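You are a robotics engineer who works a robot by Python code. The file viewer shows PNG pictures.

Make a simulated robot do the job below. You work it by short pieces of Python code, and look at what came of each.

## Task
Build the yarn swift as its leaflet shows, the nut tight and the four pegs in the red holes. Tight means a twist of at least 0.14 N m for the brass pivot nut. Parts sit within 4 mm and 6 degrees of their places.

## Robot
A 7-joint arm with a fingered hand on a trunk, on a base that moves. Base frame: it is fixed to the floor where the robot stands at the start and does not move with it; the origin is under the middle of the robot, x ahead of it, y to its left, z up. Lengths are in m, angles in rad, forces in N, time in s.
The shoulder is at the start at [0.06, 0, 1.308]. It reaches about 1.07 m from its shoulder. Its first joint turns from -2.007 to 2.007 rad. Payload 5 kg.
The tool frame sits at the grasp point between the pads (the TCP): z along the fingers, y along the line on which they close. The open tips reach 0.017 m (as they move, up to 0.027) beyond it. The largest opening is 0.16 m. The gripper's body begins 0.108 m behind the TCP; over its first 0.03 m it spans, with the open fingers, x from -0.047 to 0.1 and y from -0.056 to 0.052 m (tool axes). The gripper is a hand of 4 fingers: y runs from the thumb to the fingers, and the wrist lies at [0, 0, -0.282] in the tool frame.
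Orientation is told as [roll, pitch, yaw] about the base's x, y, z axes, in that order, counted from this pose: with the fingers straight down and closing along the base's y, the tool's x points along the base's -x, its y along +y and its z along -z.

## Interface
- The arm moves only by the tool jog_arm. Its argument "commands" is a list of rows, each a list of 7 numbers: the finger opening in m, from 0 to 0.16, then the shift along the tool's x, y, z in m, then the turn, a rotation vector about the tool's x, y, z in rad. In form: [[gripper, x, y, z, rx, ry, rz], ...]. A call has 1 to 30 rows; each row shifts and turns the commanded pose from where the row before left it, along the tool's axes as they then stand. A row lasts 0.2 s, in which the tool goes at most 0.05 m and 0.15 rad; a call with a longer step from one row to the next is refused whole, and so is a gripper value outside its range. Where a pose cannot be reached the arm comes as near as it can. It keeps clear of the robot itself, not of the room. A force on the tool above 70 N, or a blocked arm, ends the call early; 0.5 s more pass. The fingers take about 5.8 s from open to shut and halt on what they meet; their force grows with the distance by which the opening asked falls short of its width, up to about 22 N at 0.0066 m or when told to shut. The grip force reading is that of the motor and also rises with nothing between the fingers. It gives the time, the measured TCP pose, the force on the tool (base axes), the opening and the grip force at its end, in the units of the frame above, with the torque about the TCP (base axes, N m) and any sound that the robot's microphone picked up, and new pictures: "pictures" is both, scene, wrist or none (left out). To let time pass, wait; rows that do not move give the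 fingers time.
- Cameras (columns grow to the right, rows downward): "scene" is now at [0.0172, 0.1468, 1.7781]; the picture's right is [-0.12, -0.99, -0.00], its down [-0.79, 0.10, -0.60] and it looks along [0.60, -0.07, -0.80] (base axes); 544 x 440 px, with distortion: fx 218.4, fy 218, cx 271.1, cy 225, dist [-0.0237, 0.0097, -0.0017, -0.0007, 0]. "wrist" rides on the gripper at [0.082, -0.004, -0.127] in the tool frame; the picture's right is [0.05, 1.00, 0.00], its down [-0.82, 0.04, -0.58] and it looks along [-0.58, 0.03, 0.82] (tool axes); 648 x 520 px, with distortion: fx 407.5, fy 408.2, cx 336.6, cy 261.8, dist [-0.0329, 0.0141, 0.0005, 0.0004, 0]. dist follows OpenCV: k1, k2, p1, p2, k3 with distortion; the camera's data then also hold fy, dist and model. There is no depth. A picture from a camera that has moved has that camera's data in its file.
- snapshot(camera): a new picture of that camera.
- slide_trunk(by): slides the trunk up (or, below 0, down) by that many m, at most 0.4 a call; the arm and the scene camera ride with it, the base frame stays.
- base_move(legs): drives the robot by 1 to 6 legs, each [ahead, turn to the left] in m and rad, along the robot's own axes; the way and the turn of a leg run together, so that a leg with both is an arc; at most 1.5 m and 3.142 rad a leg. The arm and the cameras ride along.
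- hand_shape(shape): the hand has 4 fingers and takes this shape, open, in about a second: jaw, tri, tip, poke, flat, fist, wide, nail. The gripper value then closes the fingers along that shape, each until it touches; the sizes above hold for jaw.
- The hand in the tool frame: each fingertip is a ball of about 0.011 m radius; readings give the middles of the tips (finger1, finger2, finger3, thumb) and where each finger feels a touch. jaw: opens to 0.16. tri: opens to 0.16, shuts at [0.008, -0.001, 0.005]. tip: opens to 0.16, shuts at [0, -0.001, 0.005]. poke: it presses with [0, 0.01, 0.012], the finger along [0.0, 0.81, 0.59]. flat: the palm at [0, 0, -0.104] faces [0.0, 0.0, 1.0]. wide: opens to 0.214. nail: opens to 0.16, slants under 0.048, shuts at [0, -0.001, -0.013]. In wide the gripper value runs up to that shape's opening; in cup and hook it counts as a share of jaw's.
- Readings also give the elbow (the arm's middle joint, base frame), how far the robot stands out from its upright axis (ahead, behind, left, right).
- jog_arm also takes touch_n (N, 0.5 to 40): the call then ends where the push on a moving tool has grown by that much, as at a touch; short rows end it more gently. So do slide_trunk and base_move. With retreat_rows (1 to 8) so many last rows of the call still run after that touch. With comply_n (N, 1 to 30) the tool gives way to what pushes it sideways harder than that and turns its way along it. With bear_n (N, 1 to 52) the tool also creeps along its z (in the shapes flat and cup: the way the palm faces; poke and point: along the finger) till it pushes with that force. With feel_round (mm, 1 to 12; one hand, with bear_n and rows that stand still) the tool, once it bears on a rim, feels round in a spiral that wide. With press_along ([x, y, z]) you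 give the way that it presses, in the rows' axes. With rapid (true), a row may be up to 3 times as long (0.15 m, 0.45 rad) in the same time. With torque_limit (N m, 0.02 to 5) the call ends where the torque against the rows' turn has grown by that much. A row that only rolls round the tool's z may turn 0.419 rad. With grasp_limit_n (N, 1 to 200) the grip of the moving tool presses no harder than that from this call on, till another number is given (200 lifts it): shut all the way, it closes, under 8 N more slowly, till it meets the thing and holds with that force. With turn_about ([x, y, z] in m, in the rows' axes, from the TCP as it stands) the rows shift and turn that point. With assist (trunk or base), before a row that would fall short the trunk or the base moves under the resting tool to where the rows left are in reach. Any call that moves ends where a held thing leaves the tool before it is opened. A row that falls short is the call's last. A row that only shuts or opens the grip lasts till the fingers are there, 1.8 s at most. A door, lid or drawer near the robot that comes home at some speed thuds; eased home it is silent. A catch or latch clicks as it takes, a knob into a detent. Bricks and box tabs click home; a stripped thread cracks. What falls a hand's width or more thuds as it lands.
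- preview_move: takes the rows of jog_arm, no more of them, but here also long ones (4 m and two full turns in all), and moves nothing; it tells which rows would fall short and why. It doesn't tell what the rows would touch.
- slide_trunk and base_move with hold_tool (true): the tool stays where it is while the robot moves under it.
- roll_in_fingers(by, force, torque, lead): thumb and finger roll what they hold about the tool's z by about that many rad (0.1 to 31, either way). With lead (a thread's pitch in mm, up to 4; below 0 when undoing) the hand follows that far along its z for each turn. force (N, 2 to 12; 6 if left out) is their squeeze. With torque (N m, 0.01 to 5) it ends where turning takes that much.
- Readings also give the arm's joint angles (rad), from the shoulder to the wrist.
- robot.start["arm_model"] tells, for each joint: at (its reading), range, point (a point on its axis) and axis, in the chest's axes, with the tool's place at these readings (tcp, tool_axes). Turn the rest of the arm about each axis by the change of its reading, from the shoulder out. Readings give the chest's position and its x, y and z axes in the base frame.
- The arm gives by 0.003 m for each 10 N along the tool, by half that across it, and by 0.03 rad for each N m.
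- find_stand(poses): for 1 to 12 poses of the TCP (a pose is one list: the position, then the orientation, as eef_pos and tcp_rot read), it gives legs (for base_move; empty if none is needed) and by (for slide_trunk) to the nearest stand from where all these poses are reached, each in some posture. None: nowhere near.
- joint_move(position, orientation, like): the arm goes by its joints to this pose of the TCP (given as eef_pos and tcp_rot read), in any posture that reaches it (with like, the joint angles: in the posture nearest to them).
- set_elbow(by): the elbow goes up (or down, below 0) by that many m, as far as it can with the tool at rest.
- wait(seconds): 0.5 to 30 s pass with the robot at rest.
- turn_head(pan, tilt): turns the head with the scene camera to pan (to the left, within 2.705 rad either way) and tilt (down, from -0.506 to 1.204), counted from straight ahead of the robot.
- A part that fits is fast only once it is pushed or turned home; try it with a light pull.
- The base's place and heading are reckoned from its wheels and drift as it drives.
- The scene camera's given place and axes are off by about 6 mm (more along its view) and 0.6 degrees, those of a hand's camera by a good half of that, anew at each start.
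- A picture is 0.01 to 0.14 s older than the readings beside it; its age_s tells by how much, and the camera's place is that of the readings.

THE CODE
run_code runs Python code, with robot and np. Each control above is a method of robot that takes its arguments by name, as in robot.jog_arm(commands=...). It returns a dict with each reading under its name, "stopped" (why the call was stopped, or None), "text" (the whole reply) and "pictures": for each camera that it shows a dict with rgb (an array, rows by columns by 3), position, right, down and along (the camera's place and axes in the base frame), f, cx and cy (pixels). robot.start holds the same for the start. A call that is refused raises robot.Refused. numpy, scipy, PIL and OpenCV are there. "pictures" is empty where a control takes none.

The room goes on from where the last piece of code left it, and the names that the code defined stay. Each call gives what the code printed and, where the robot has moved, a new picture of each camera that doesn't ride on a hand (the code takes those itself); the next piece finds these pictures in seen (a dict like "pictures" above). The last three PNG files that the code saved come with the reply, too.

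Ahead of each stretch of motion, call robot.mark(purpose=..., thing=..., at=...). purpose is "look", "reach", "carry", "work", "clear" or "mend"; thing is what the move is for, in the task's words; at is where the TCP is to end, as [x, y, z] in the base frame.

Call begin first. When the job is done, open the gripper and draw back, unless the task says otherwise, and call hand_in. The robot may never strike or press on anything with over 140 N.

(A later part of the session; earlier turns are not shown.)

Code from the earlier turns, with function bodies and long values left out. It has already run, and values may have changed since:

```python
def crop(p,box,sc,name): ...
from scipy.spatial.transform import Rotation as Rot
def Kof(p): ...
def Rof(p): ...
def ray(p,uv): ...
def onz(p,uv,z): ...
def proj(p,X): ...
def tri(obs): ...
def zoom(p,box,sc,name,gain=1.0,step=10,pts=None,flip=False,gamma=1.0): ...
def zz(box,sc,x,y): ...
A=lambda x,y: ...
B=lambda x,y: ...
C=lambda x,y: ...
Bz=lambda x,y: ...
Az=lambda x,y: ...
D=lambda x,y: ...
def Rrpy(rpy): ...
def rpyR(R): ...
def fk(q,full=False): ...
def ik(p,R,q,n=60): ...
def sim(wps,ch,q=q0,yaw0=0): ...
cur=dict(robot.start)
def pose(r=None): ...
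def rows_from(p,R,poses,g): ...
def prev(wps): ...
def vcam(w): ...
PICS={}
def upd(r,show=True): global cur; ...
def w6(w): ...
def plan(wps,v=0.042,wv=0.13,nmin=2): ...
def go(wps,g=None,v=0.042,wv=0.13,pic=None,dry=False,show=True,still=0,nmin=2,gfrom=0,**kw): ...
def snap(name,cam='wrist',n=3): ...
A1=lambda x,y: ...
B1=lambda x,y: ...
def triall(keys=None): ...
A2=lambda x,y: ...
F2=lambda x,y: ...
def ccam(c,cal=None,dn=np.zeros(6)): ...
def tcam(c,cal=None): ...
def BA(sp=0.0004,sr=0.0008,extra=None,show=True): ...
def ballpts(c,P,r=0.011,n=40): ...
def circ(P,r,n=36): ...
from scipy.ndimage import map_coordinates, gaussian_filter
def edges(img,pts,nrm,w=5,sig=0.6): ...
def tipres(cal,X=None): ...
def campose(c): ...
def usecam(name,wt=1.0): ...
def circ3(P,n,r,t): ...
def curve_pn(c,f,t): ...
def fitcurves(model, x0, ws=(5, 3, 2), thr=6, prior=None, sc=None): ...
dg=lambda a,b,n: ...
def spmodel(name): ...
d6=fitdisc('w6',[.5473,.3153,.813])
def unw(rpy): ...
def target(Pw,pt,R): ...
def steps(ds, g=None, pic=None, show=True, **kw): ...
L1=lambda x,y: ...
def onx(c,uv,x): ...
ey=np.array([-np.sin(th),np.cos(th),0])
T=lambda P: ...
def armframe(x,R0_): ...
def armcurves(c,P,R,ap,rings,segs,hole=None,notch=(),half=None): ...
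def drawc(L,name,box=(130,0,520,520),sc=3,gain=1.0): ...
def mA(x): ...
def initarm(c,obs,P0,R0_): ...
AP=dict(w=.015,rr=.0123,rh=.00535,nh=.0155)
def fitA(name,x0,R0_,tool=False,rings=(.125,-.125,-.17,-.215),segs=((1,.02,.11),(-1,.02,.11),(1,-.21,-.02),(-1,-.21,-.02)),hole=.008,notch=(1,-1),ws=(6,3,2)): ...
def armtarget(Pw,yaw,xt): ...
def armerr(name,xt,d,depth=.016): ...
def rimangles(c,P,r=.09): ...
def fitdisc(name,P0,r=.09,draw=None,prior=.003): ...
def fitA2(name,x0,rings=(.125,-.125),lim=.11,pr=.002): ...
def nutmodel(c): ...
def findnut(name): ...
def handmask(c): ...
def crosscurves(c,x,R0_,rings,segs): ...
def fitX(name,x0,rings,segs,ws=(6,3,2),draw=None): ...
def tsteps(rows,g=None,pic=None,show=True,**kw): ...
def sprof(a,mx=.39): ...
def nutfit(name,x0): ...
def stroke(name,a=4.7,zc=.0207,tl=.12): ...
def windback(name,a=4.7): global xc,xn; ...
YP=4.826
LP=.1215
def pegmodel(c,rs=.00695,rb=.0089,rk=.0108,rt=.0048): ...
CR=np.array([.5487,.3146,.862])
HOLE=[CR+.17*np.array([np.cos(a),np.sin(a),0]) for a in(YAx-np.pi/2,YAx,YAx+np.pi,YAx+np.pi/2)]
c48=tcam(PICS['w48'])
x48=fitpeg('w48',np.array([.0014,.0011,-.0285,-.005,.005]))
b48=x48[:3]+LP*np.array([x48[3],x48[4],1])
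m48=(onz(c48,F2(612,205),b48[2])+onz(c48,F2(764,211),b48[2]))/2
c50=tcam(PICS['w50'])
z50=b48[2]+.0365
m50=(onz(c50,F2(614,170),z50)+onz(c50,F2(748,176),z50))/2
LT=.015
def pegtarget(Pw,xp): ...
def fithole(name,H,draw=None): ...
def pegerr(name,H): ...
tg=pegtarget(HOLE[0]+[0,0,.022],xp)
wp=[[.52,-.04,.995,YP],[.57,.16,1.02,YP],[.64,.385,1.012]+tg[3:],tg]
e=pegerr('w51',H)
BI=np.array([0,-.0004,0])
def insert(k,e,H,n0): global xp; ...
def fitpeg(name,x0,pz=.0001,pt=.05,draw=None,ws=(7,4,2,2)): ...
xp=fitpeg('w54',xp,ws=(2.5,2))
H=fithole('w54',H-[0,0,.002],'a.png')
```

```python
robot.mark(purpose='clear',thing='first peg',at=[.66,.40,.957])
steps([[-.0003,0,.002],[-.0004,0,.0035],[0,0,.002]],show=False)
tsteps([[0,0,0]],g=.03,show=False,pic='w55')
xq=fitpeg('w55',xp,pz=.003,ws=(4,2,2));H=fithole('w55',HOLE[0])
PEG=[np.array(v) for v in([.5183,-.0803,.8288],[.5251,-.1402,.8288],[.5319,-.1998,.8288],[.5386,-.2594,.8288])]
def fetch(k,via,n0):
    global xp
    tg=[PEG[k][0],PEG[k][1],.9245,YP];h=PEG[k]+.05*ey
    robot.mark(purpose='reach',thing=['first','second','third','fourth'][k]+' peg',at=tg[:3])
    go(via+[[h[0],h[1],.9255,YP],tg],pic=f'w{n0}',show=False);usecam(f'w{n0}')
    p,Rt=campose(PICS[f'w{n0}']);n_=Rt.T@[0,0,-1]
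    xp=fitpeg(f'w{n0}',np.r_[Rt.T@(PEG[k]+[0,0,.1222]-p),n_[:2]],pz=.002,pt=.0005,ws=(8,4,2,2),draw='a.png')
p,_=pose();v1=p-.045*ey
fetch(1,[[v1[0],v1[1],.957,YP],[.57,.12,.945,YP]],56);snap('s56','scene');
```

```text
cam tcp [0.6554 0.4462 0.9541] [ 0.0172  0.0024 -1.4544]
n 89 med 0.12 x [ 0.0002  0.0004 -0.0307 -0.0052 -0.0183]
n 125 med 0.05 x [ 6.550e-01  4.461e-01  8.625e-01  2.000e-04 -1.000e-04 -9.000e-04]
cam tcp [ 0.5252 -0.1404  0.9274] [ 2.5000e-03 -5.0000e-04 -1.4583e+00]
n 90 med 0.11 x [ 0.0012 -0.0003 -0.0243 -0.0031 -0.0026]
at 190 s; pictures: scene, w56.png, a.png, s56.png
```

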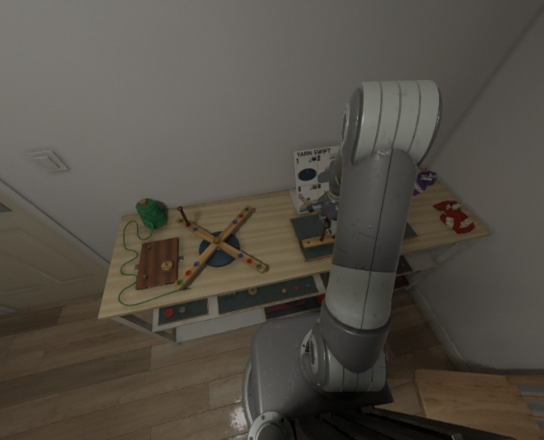

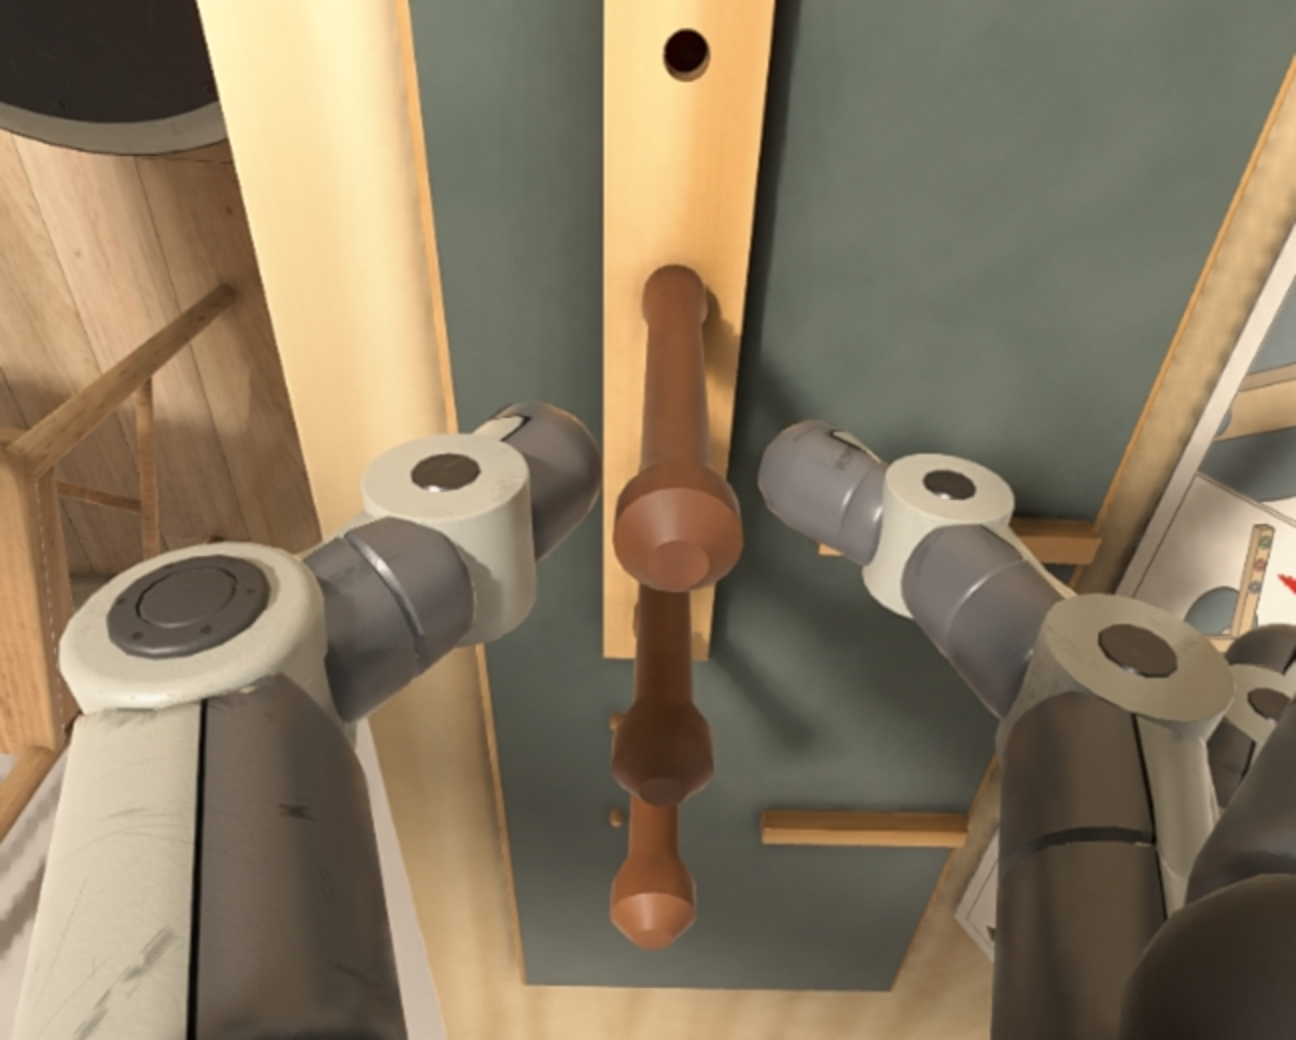

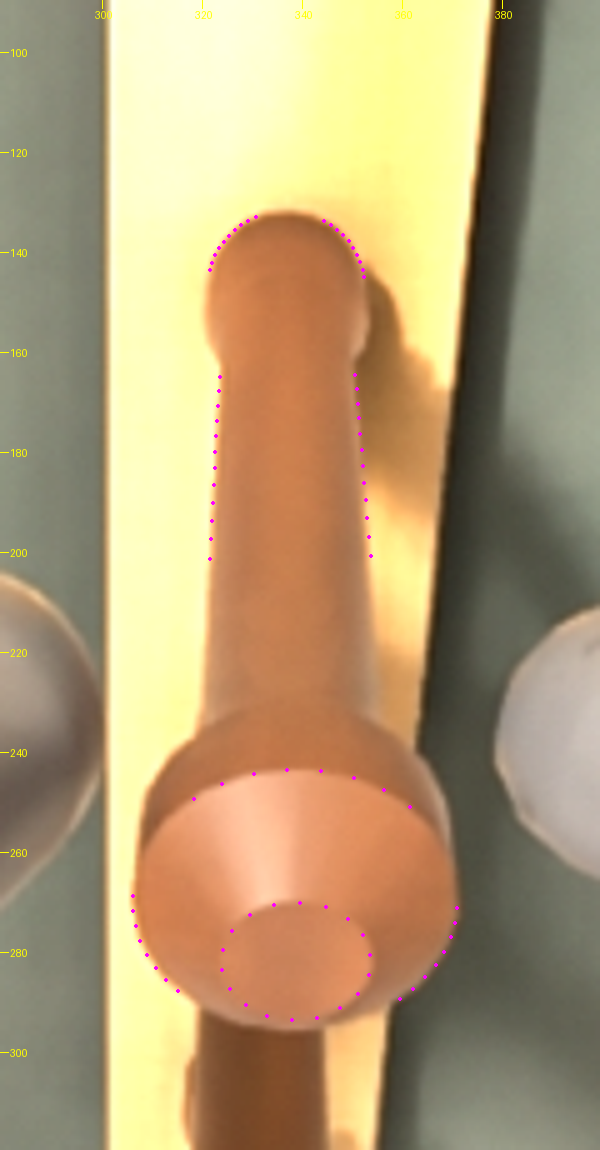

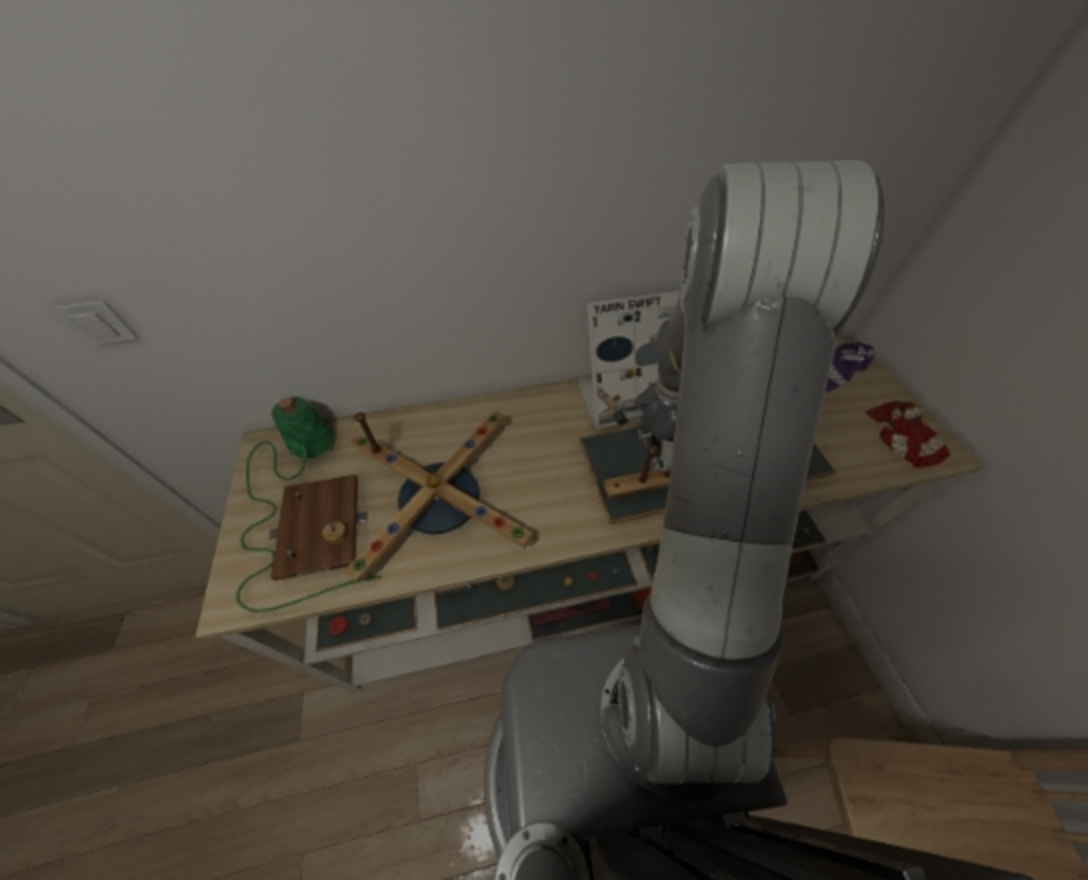

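```python
def carry(k,via,n0):
    global xp
    nm=['first','second','third','fourth'][k]
    dz=float(np.clip(xp[2]+.0275,0,.004))
    tsteps([[xp[0]*.7,xp[1]*.7,dz],[0,0,0]],g=.006,pic=f'w{n0}',show=False);print(cur['grasp_force'],cur['opening'],cur.get('touch'))
    xp=fitpeg(f'w{n0}',xp-[xp[0]*.7,xp[1]*.7,dz,0,0],pz=.001,pt=.003)
    if cur['grasp_force']<6 or cur['opening']<.008:print('no grip');return None,None
    xp=xp+[0,.0006,-.0003,0,-.016]
    tg=pegtarget(HOLE[k]+[0,0,.020],xp)
    robot.mark(purpose='carry',thing=nm+' peg to a red hole',at=[tg[0],tg[1],.955])
    p,_=pose()
    go([[p[0],p[1],p[2]+.028,YP],[p[0]-.002,p[1]+.035,.995,YP]]+[v+tg[3:] for v in via]+[tg],pic=f'w{n0+1}');usecam(f'w{n0+1}')
    xp=fitpeg(f'w{n0+1}',xp,ws=(5,3,2,2),draw='b.png');H=fithole(f'w{n0+1}',HOLE[k],'a.png');return pegerr(f'w{n0+1}',H),H
e,H=carry(1,[[.47,.12,1.018],[.425,.36,1.008]],57)
```

```text
cam tcp [ 0.5253 -0.1394  0.9242] [ 0.0047 -0.0051 -1.4593]
5.0 0.0125 None
n 90 med 0.13 x [ 0.0006 -0.0002 -0.0282 -0.0044 -0.002 ]
no grip
at 190 s; pictures: scene, w57.png
```

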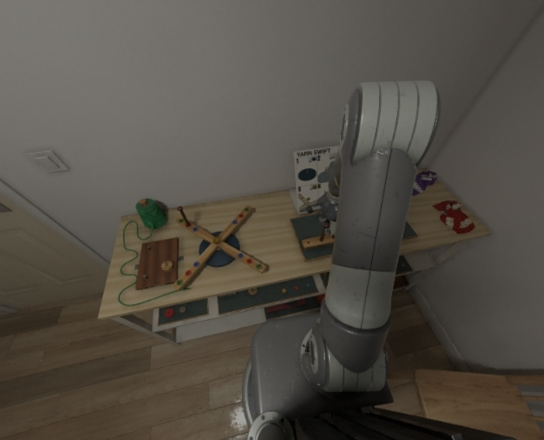

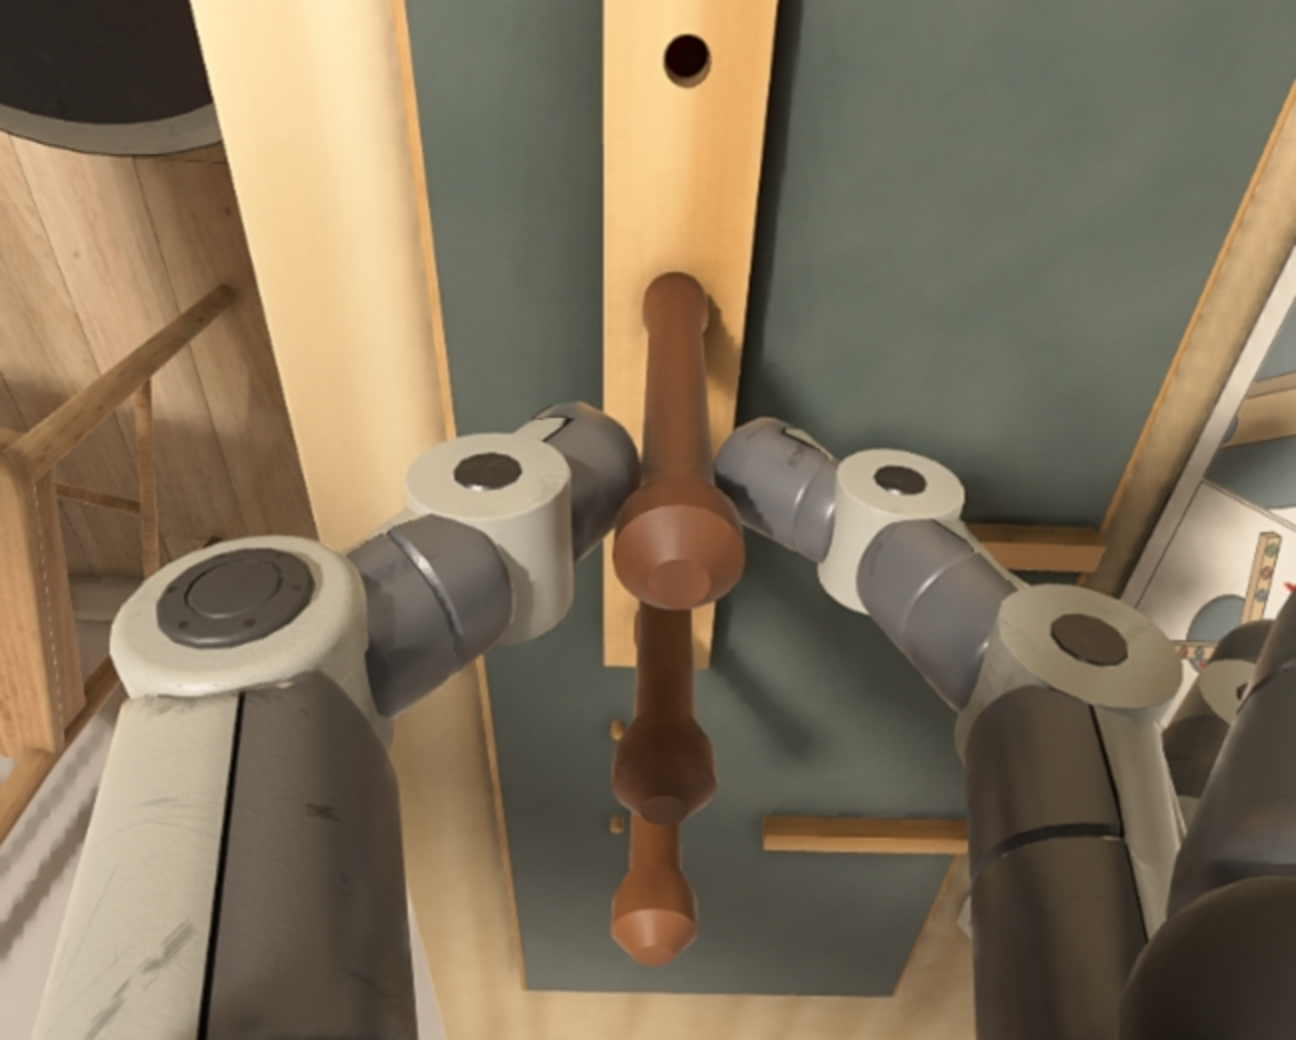

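```python
def grip(n0,fix=True):
    global xp
    dz=float(np.clip(xp[2]+.0275,0,.004));d=np.array([xp[0]*.7,xp[1]*.7,dz])*fix
    tsteps([d]+[[0,0,0]]*(3 if fix else 1),g=.006,pic=f'w{n0}',show=False);print(cur['grasp_force'],cur['opening'],cur.get('touch'))
    xp=fitpeg(f'w{n0}',xp-np.r_[d,0,0],pz=.001,pt=.003)
    return cur['grasp_force']>8 and cur['opening']>.008
def carry(k,via,n0):
    global xp
    nm=['first','second','third','fourth'][k]
    xp=xp+[0,.0006,-.0003,0,-.016]
    tg=pegtarget(HOLE[k]+[0,0,.020],xp)
    robot.mark(purpose='carry',thing=nm+' peg to a red hole',at=[tg[0],tg[1],.955])
    p,_=pose()
    go([[p[0],p[1],p[2]+.028,YP],[p[0]-.002,p[1]+.035,.995,YP]]+[v+tg[3:] for v in via]+[tg],pic=f'w{n0}');usecam(f'w{n0}')
    xp=fitpeg(f'w{n0}',xp,ws=(5,3,2,2),draw='b.png');H=fithole(f'w{n0}',HOLE[k],'a.png');return pegerr(f'w{n0}',H),H
p,_=pose();print(plan([[p[0],p[1],p[2]+.028,YP],[p[0]-.002,p[1]+.035,.995,YP],[.47,.12,1.018,YP],[.425,.36,1.008,YP]])[:4,:3]-p)
if grip(58,False): e,H=carry(1,[[.47,.12,1.018],[.425,.36,1.008]],59)
```

```text
[[ 0.          0.          0.01600138]
 [-0.00033013  0.00675024  0.04654719]
 [-0.00216254  0.03704275  0.07133717]
 [-0.00819774  0.07562067  0.0798467 ]]
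cam tcp [ 0.5252 -0.1392  0.9244] [ 0.0054 -0.0053 -1.4592]
13.7 0.0123 [None, [-0.0006, 0.0062, 0.0047], None, [-0.0012, -0.0075, 0.0023]]
n 90 med 0.11 x [ 0.0004 -0.0003 -0.0294 -0.0046 -0.007 ]
time: 195.2
eef_pos: [0.4187, 0.4226, 0.99]
tcp_rot: [0.02, 0.007, -1.457]
ft_force: [-0.4, 0.9, 0.3]
moment: [0.0, 0.0, 0.04]
opening: 0.0123
grasp_force: 14.0
shape: tip
fingertips: [[0.0302, 0.1078, -0.0014], [-0.0001, 0.014, 0.0052], [-0.0302, 0.097, 0.0037], [0.0006, -0.0181, 0.0027]]
touch: [-, [-0.0007, 0.0056, 0.0054], -, [-0.0012, -0.0086, 0.0032]]
joint angles: [-0.834, 0.508, 0.049, 1.772, -0.307, 0.984, 0.529]
elbow: [0.2104, 0.1653, 1.4959]
joints allow a turn about the tool's z of: [4.363, -4.014]
chest position: [-0.0004, 0.0006, 1.1774]
cam tcp [0.4178 0.4223 0.9893] [ 0.02    0.0082 -1.4553]
n 90 med 0.16 x [ 0.0001  0.0003 -0.0289 -0.0017 -0.0227]
n 179 med 0.05 x [ 4.180e-01  4.223e-01  8.627e-01  0.000e+00  8.000e-04 -6.000e-04]
hole-tip [ 0.0009 -0.0007 -0.0189] axis [-0.003  0.006 -1.   ]
at 195 s; pictures: scene, w59.png, b.png, a.png
```

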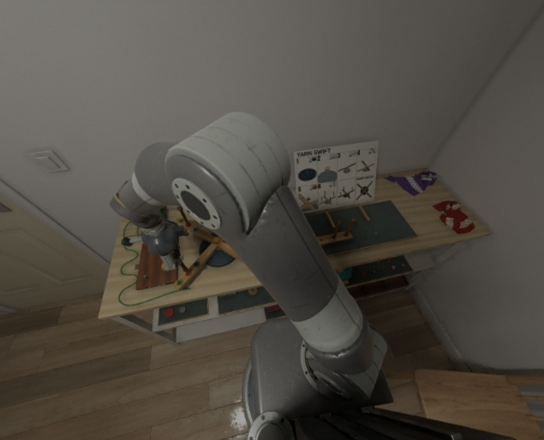

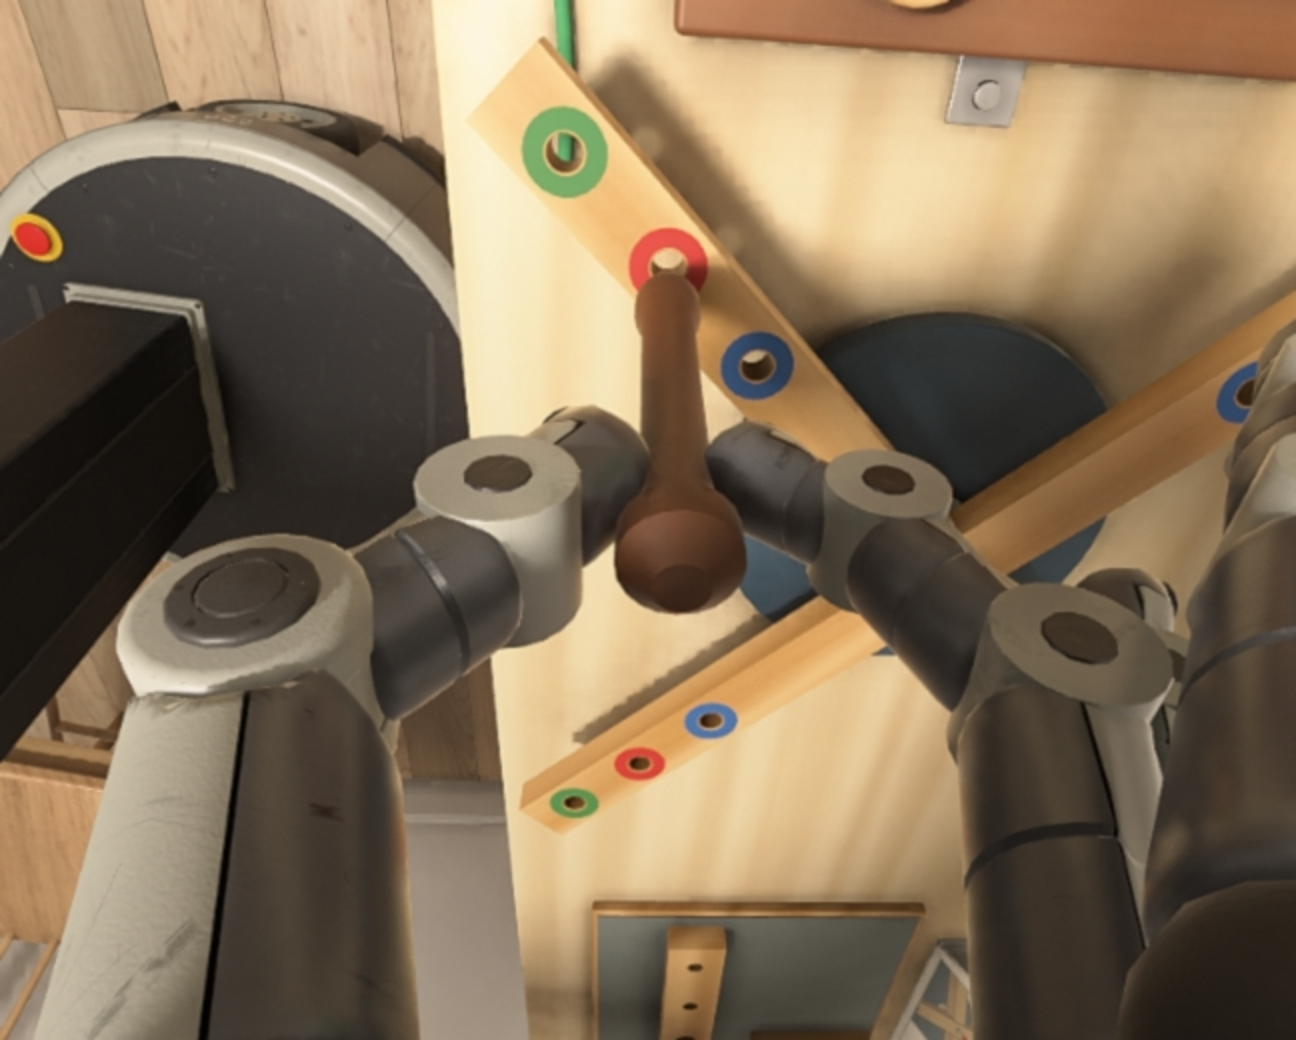

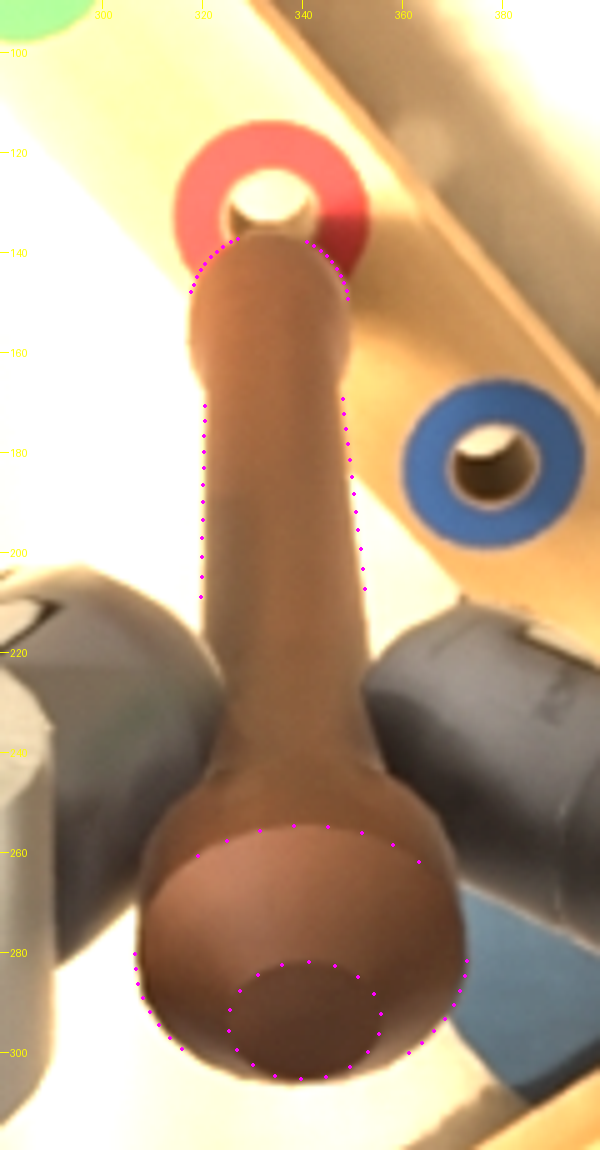

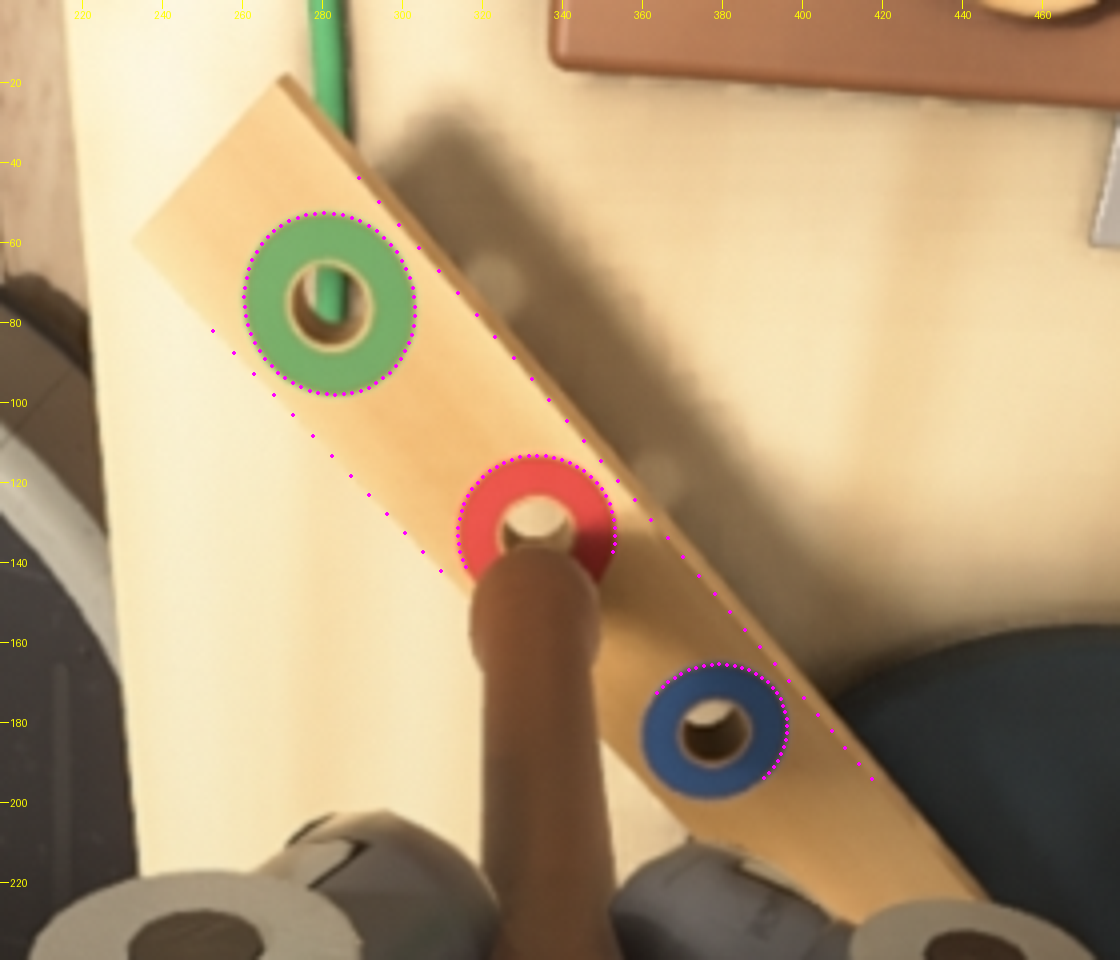

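```python
def insert(e,H,n0):
    global xp
    d=e*[.8,.8,1]+[0,0,.004]
    steps([d*[.5,.5,.3],d*[.4,.4,.45],d*[.1,.1,.25]],pic=f'w{n0}',show=False)
    xp=fitpeg(f'w{n0}',xp,ws=(2.5,2));H=fithole(f'w{n0}',H);e=pegerr(f'w{n0}',H)
    if np.linalg.norm(e[:2])>.003 or e[2]>.0005:print('check');return None,H
    D_=-e[2]+.0138+.001-.0015;n=int(np.ceil(D_/.003))
    r=steps([[e[0]*.9,e[1]*.9,-.0015]]+[[0,0,-D_/n]]*n,touch_n=2.5,pic=f'w{n0+1}')
    xp=fitpeg(f'w{n0+1}',xp,ws=(2.5,2));H=fithole(f'w{n0+1}',H,'a.png');return pegerr(f'w{n0+1}',H),H
e,H=insert(e,H,60)
```

```text
cam tcp [0.4175 0.4211 0.9734] [ 0.0216  0.0113 -1.4568]
n 90 med 0.14 x [ 0.0001  0.0003 -0.0289 -0.002  -0.0225]
n 168 med 0.05 x [ 4.172e-01  4.229e-01  8.619e-01 -2.000e-04  5.000e-04 -6.400e-03]
hole-tip [ 0.0004  0.0008 -0.0038] axis [-0.002  0.009 -1.   ]
time: 198.0
eef_pos: [0.4171, 0.4219, 0.9553]
tcp_rot: [0.02, 0.008, -1.457]
ft_force: [0.3, 0.5, 1.0]
moment: [0.0, 0.0, 0.03]
opening: 0.0123
grasp_force: 13.6
shape: tip
fingertips: [[0.0302, 0.1078, -0.0014], [-0.0001, 0.014, 0.0052], [-0.0302, 0.097, 0.0037], [0.0006, -0.0181, 0.0027]]
touch: [-, [-0.0005, 0.0056, 0.0052], -, [-0.0009, -0.0084, 0.0043]]
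joint angles: [-0.833, 0.559, 0.049, 1.792, -0.284, 0.897, 0.559]
elbow: [0.2172, 0.1765, 1.4865]
joints allow a turn about the tool's z of: [4.014, -4.014]
chest position: [-0.0004, 0.0007, 1.1774]
cam tcp [0.4176 0.4204 0.9552] [ 0.0208  0.0095 -1.456 ]
n 89 med 0.1 x [ 0.0001  0.0003 -0.0289 -0.0013 -0.023 ]
n 156 med 0.06 x [ 4.172e-01  4.209e-01  8.617e-01 -4.000e-04 -4.000e-04 -1.120e-02]
hole-tip [ 0.0003 -0.0004  0.0141] axis [-0.003  0.008 -1.   ]
at 198 s; pictures: scene, w60.png, w61.png, a.png
```

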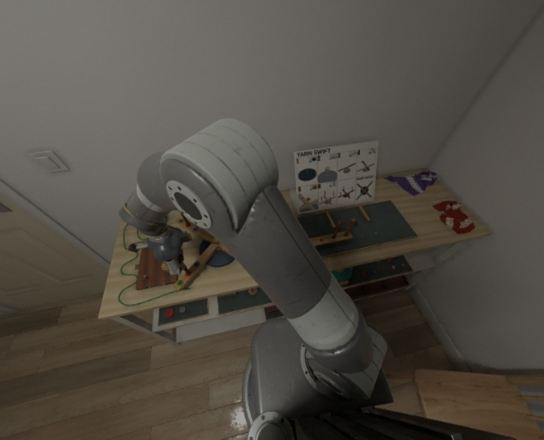

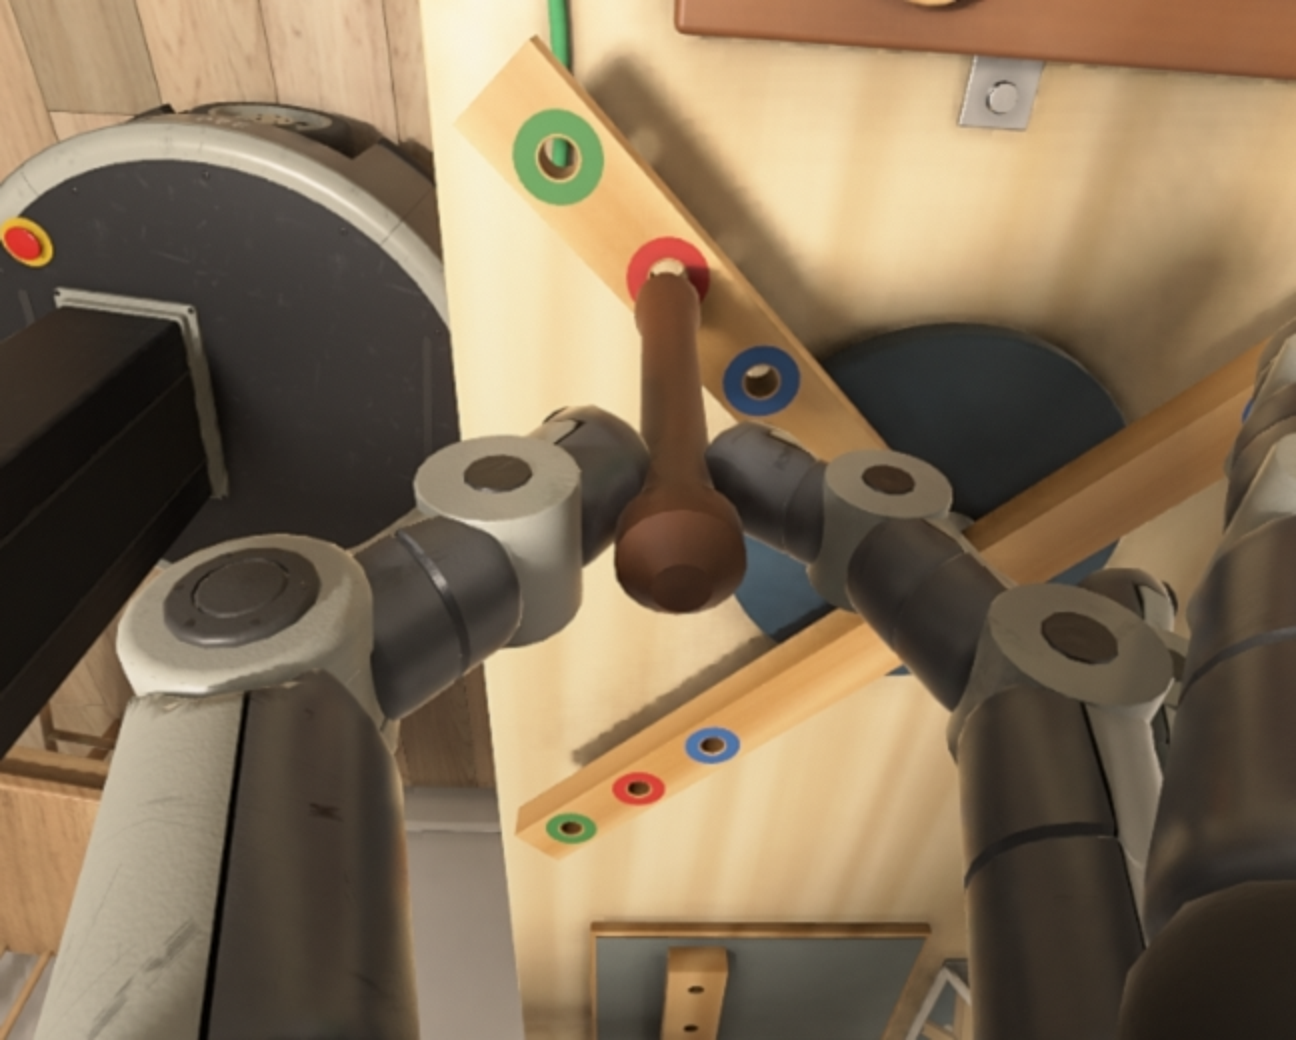

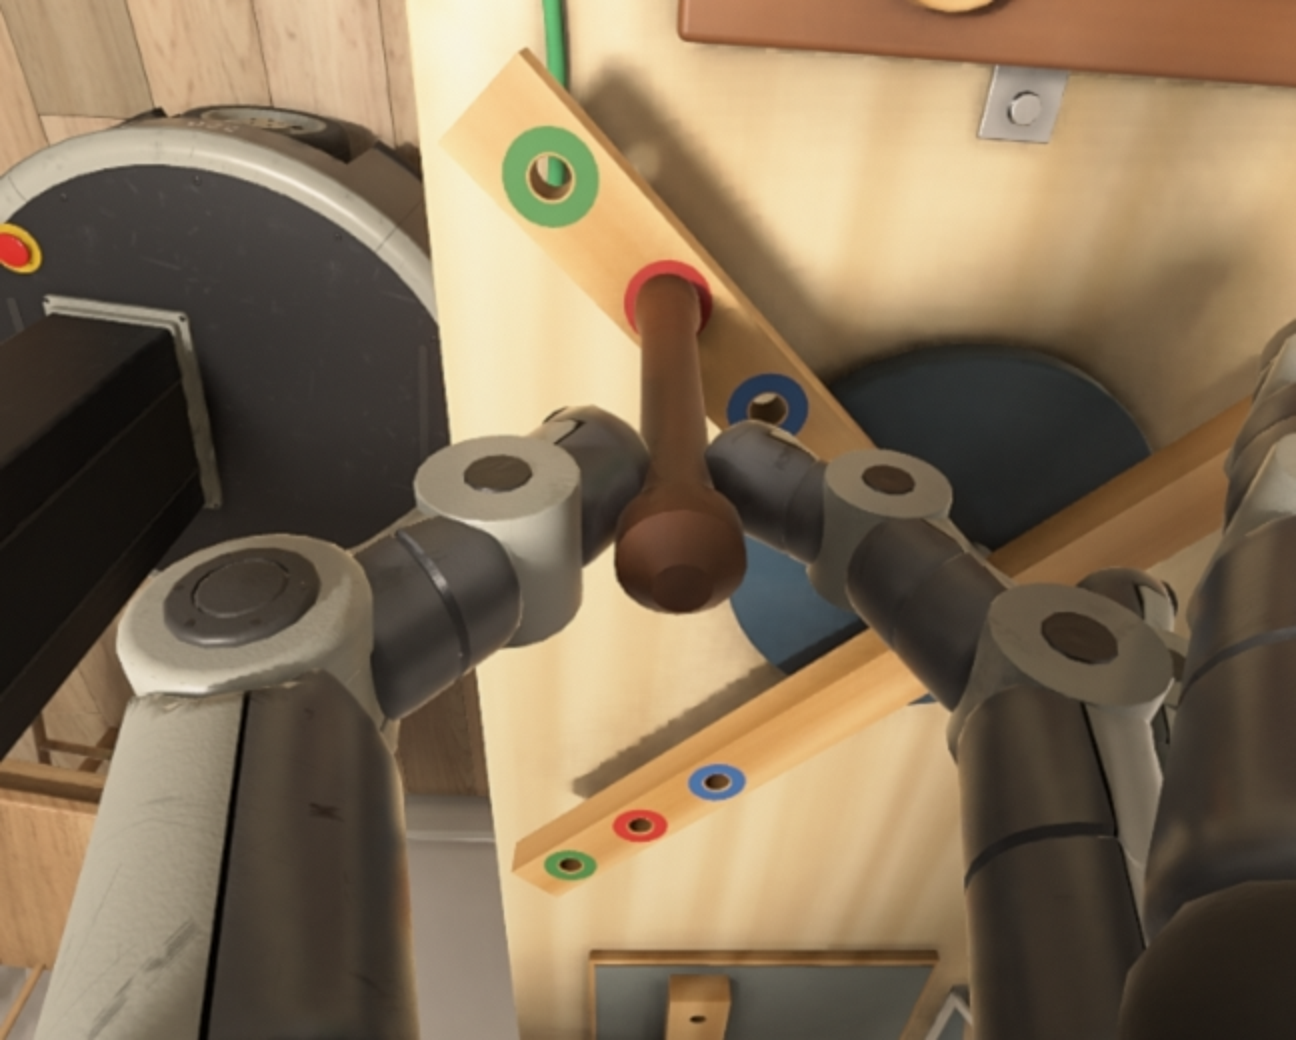

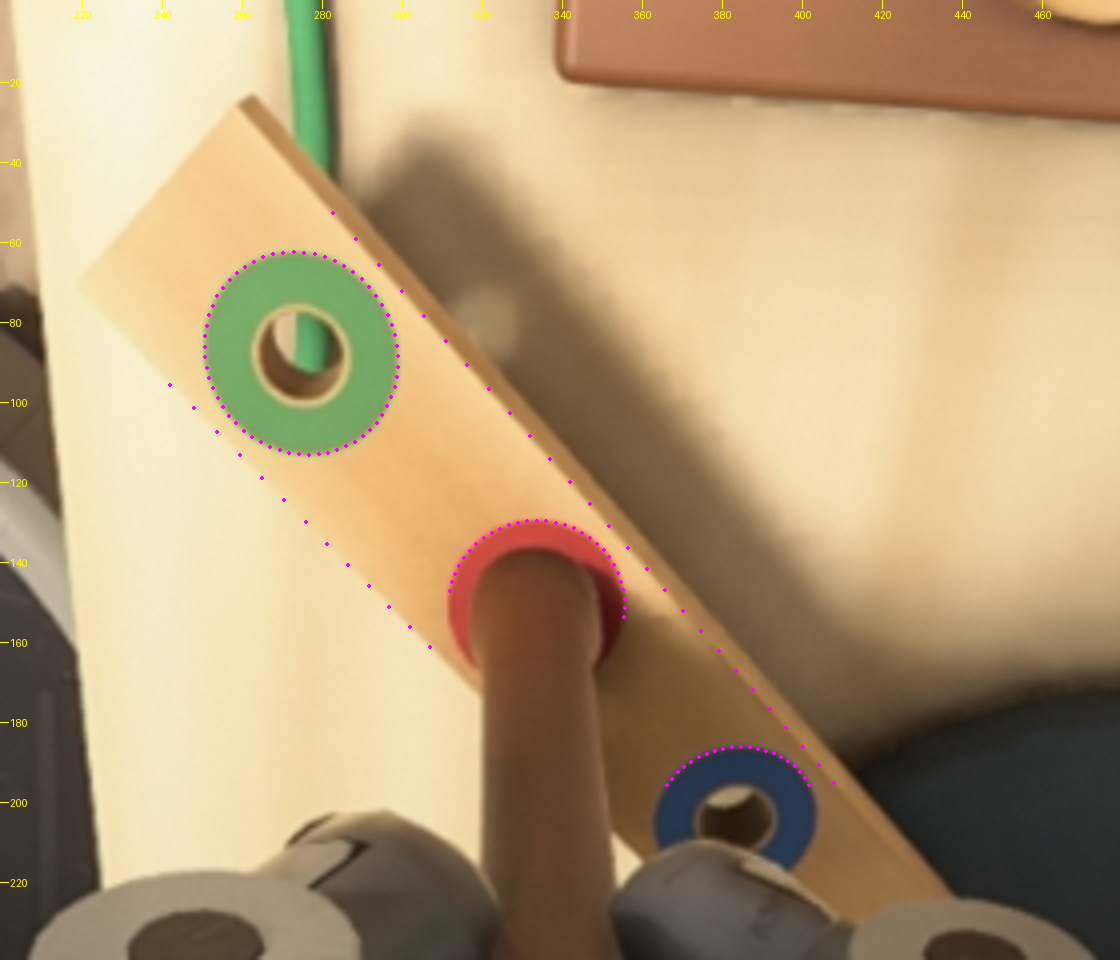

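```python
robot.mark(purpose='clear',thing='second peg',at=[.422,.375,.957])
tsteps([[0,0,0]],g=.028,show=False,pic='w62')
p,_=pose();v1=p-.045*ey
fetch(2,[[v1[0],v1[1],.957,YP],[.485,.08,.945,YP]],63)
if np.abs(xp[:2]).max()<.004 and grip(64): e,H=carry(2,[[.58,0.0,1.005],[.665,.16,1.0]],65)
```

```text
cam tcp [0.4177 0.4205 0.9552] [ 0.0208  0.0094 -1.4559]
cam tcp [ 0.531  -0.1993  0.9244] [ 0.0052  0.0016 -1.4547]
n 91 med 0.12 x [ 0.0001  0.0003 -0.0264 -0.0064 -0.0046]
cam tcp [ 0.531  -0.1971  0.924 ] [ 3.6000e-03 -1.1000e-03 -1.4558e+00]
12.7 0.0111 [None, [-0.0008, 0.0061, 0.0058], None, [-0.0025, -0.0079, 0.0037]]
n 89 med 0.13 x [-0.0004 -0.0004 -0.0275 -0.0029 -0.008 ]
time: 208.0
eef_pos: [0.6832, 0.2059, 0.9905]
tcp_rot: [0.015, 0.005, -1.46]
ft_force: [0.9, -0.1, -0.8]
moment: [0.0, -0.03, -0.02]
opening: 0.011
grasp_force: 14.3
shape: tip
fingertips: [[0.0305, 0.0993, 0.0032], [0.0002, 0.0139, 0.006], [-0.03, 0.0947, 0.0046], [-0.0005, -0.0184, 0.0028]]
touch: [-, [-0.0015, 0.0062, 0.0052], -, [-0.0027, -0.0072, 0.0039]]
joint angles: [-0.307, 0.744, 0.021, 1.354, -0.346, 1.204, -0.113]
elbow: [0.3346, 0.0876, 1.4368]
joints allow a turn about the tool's z of: [4.538, -3.142]
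chest position: [-0.0003, 0.0005, 1.1774]
cam tcp [0.682  0.2075 0.9912] [ 0.0178  0.0063 -1.4571]
n 90 med 0.15 x [-0.0009  0.0008 -0.0273  0.0013 -0.0399]
n 199 med 0.04 x [ 6.812e-01  2.089e-01  8.635e-01  6.000e-04  1.000e-03 -7.300e-03]
hole-tip [ 0.0019  0.0016 -0.0184] axis [-0.023  0.005 -1.001]
at 208 s; pictures: scene, w65.png, b.png, a.png
```

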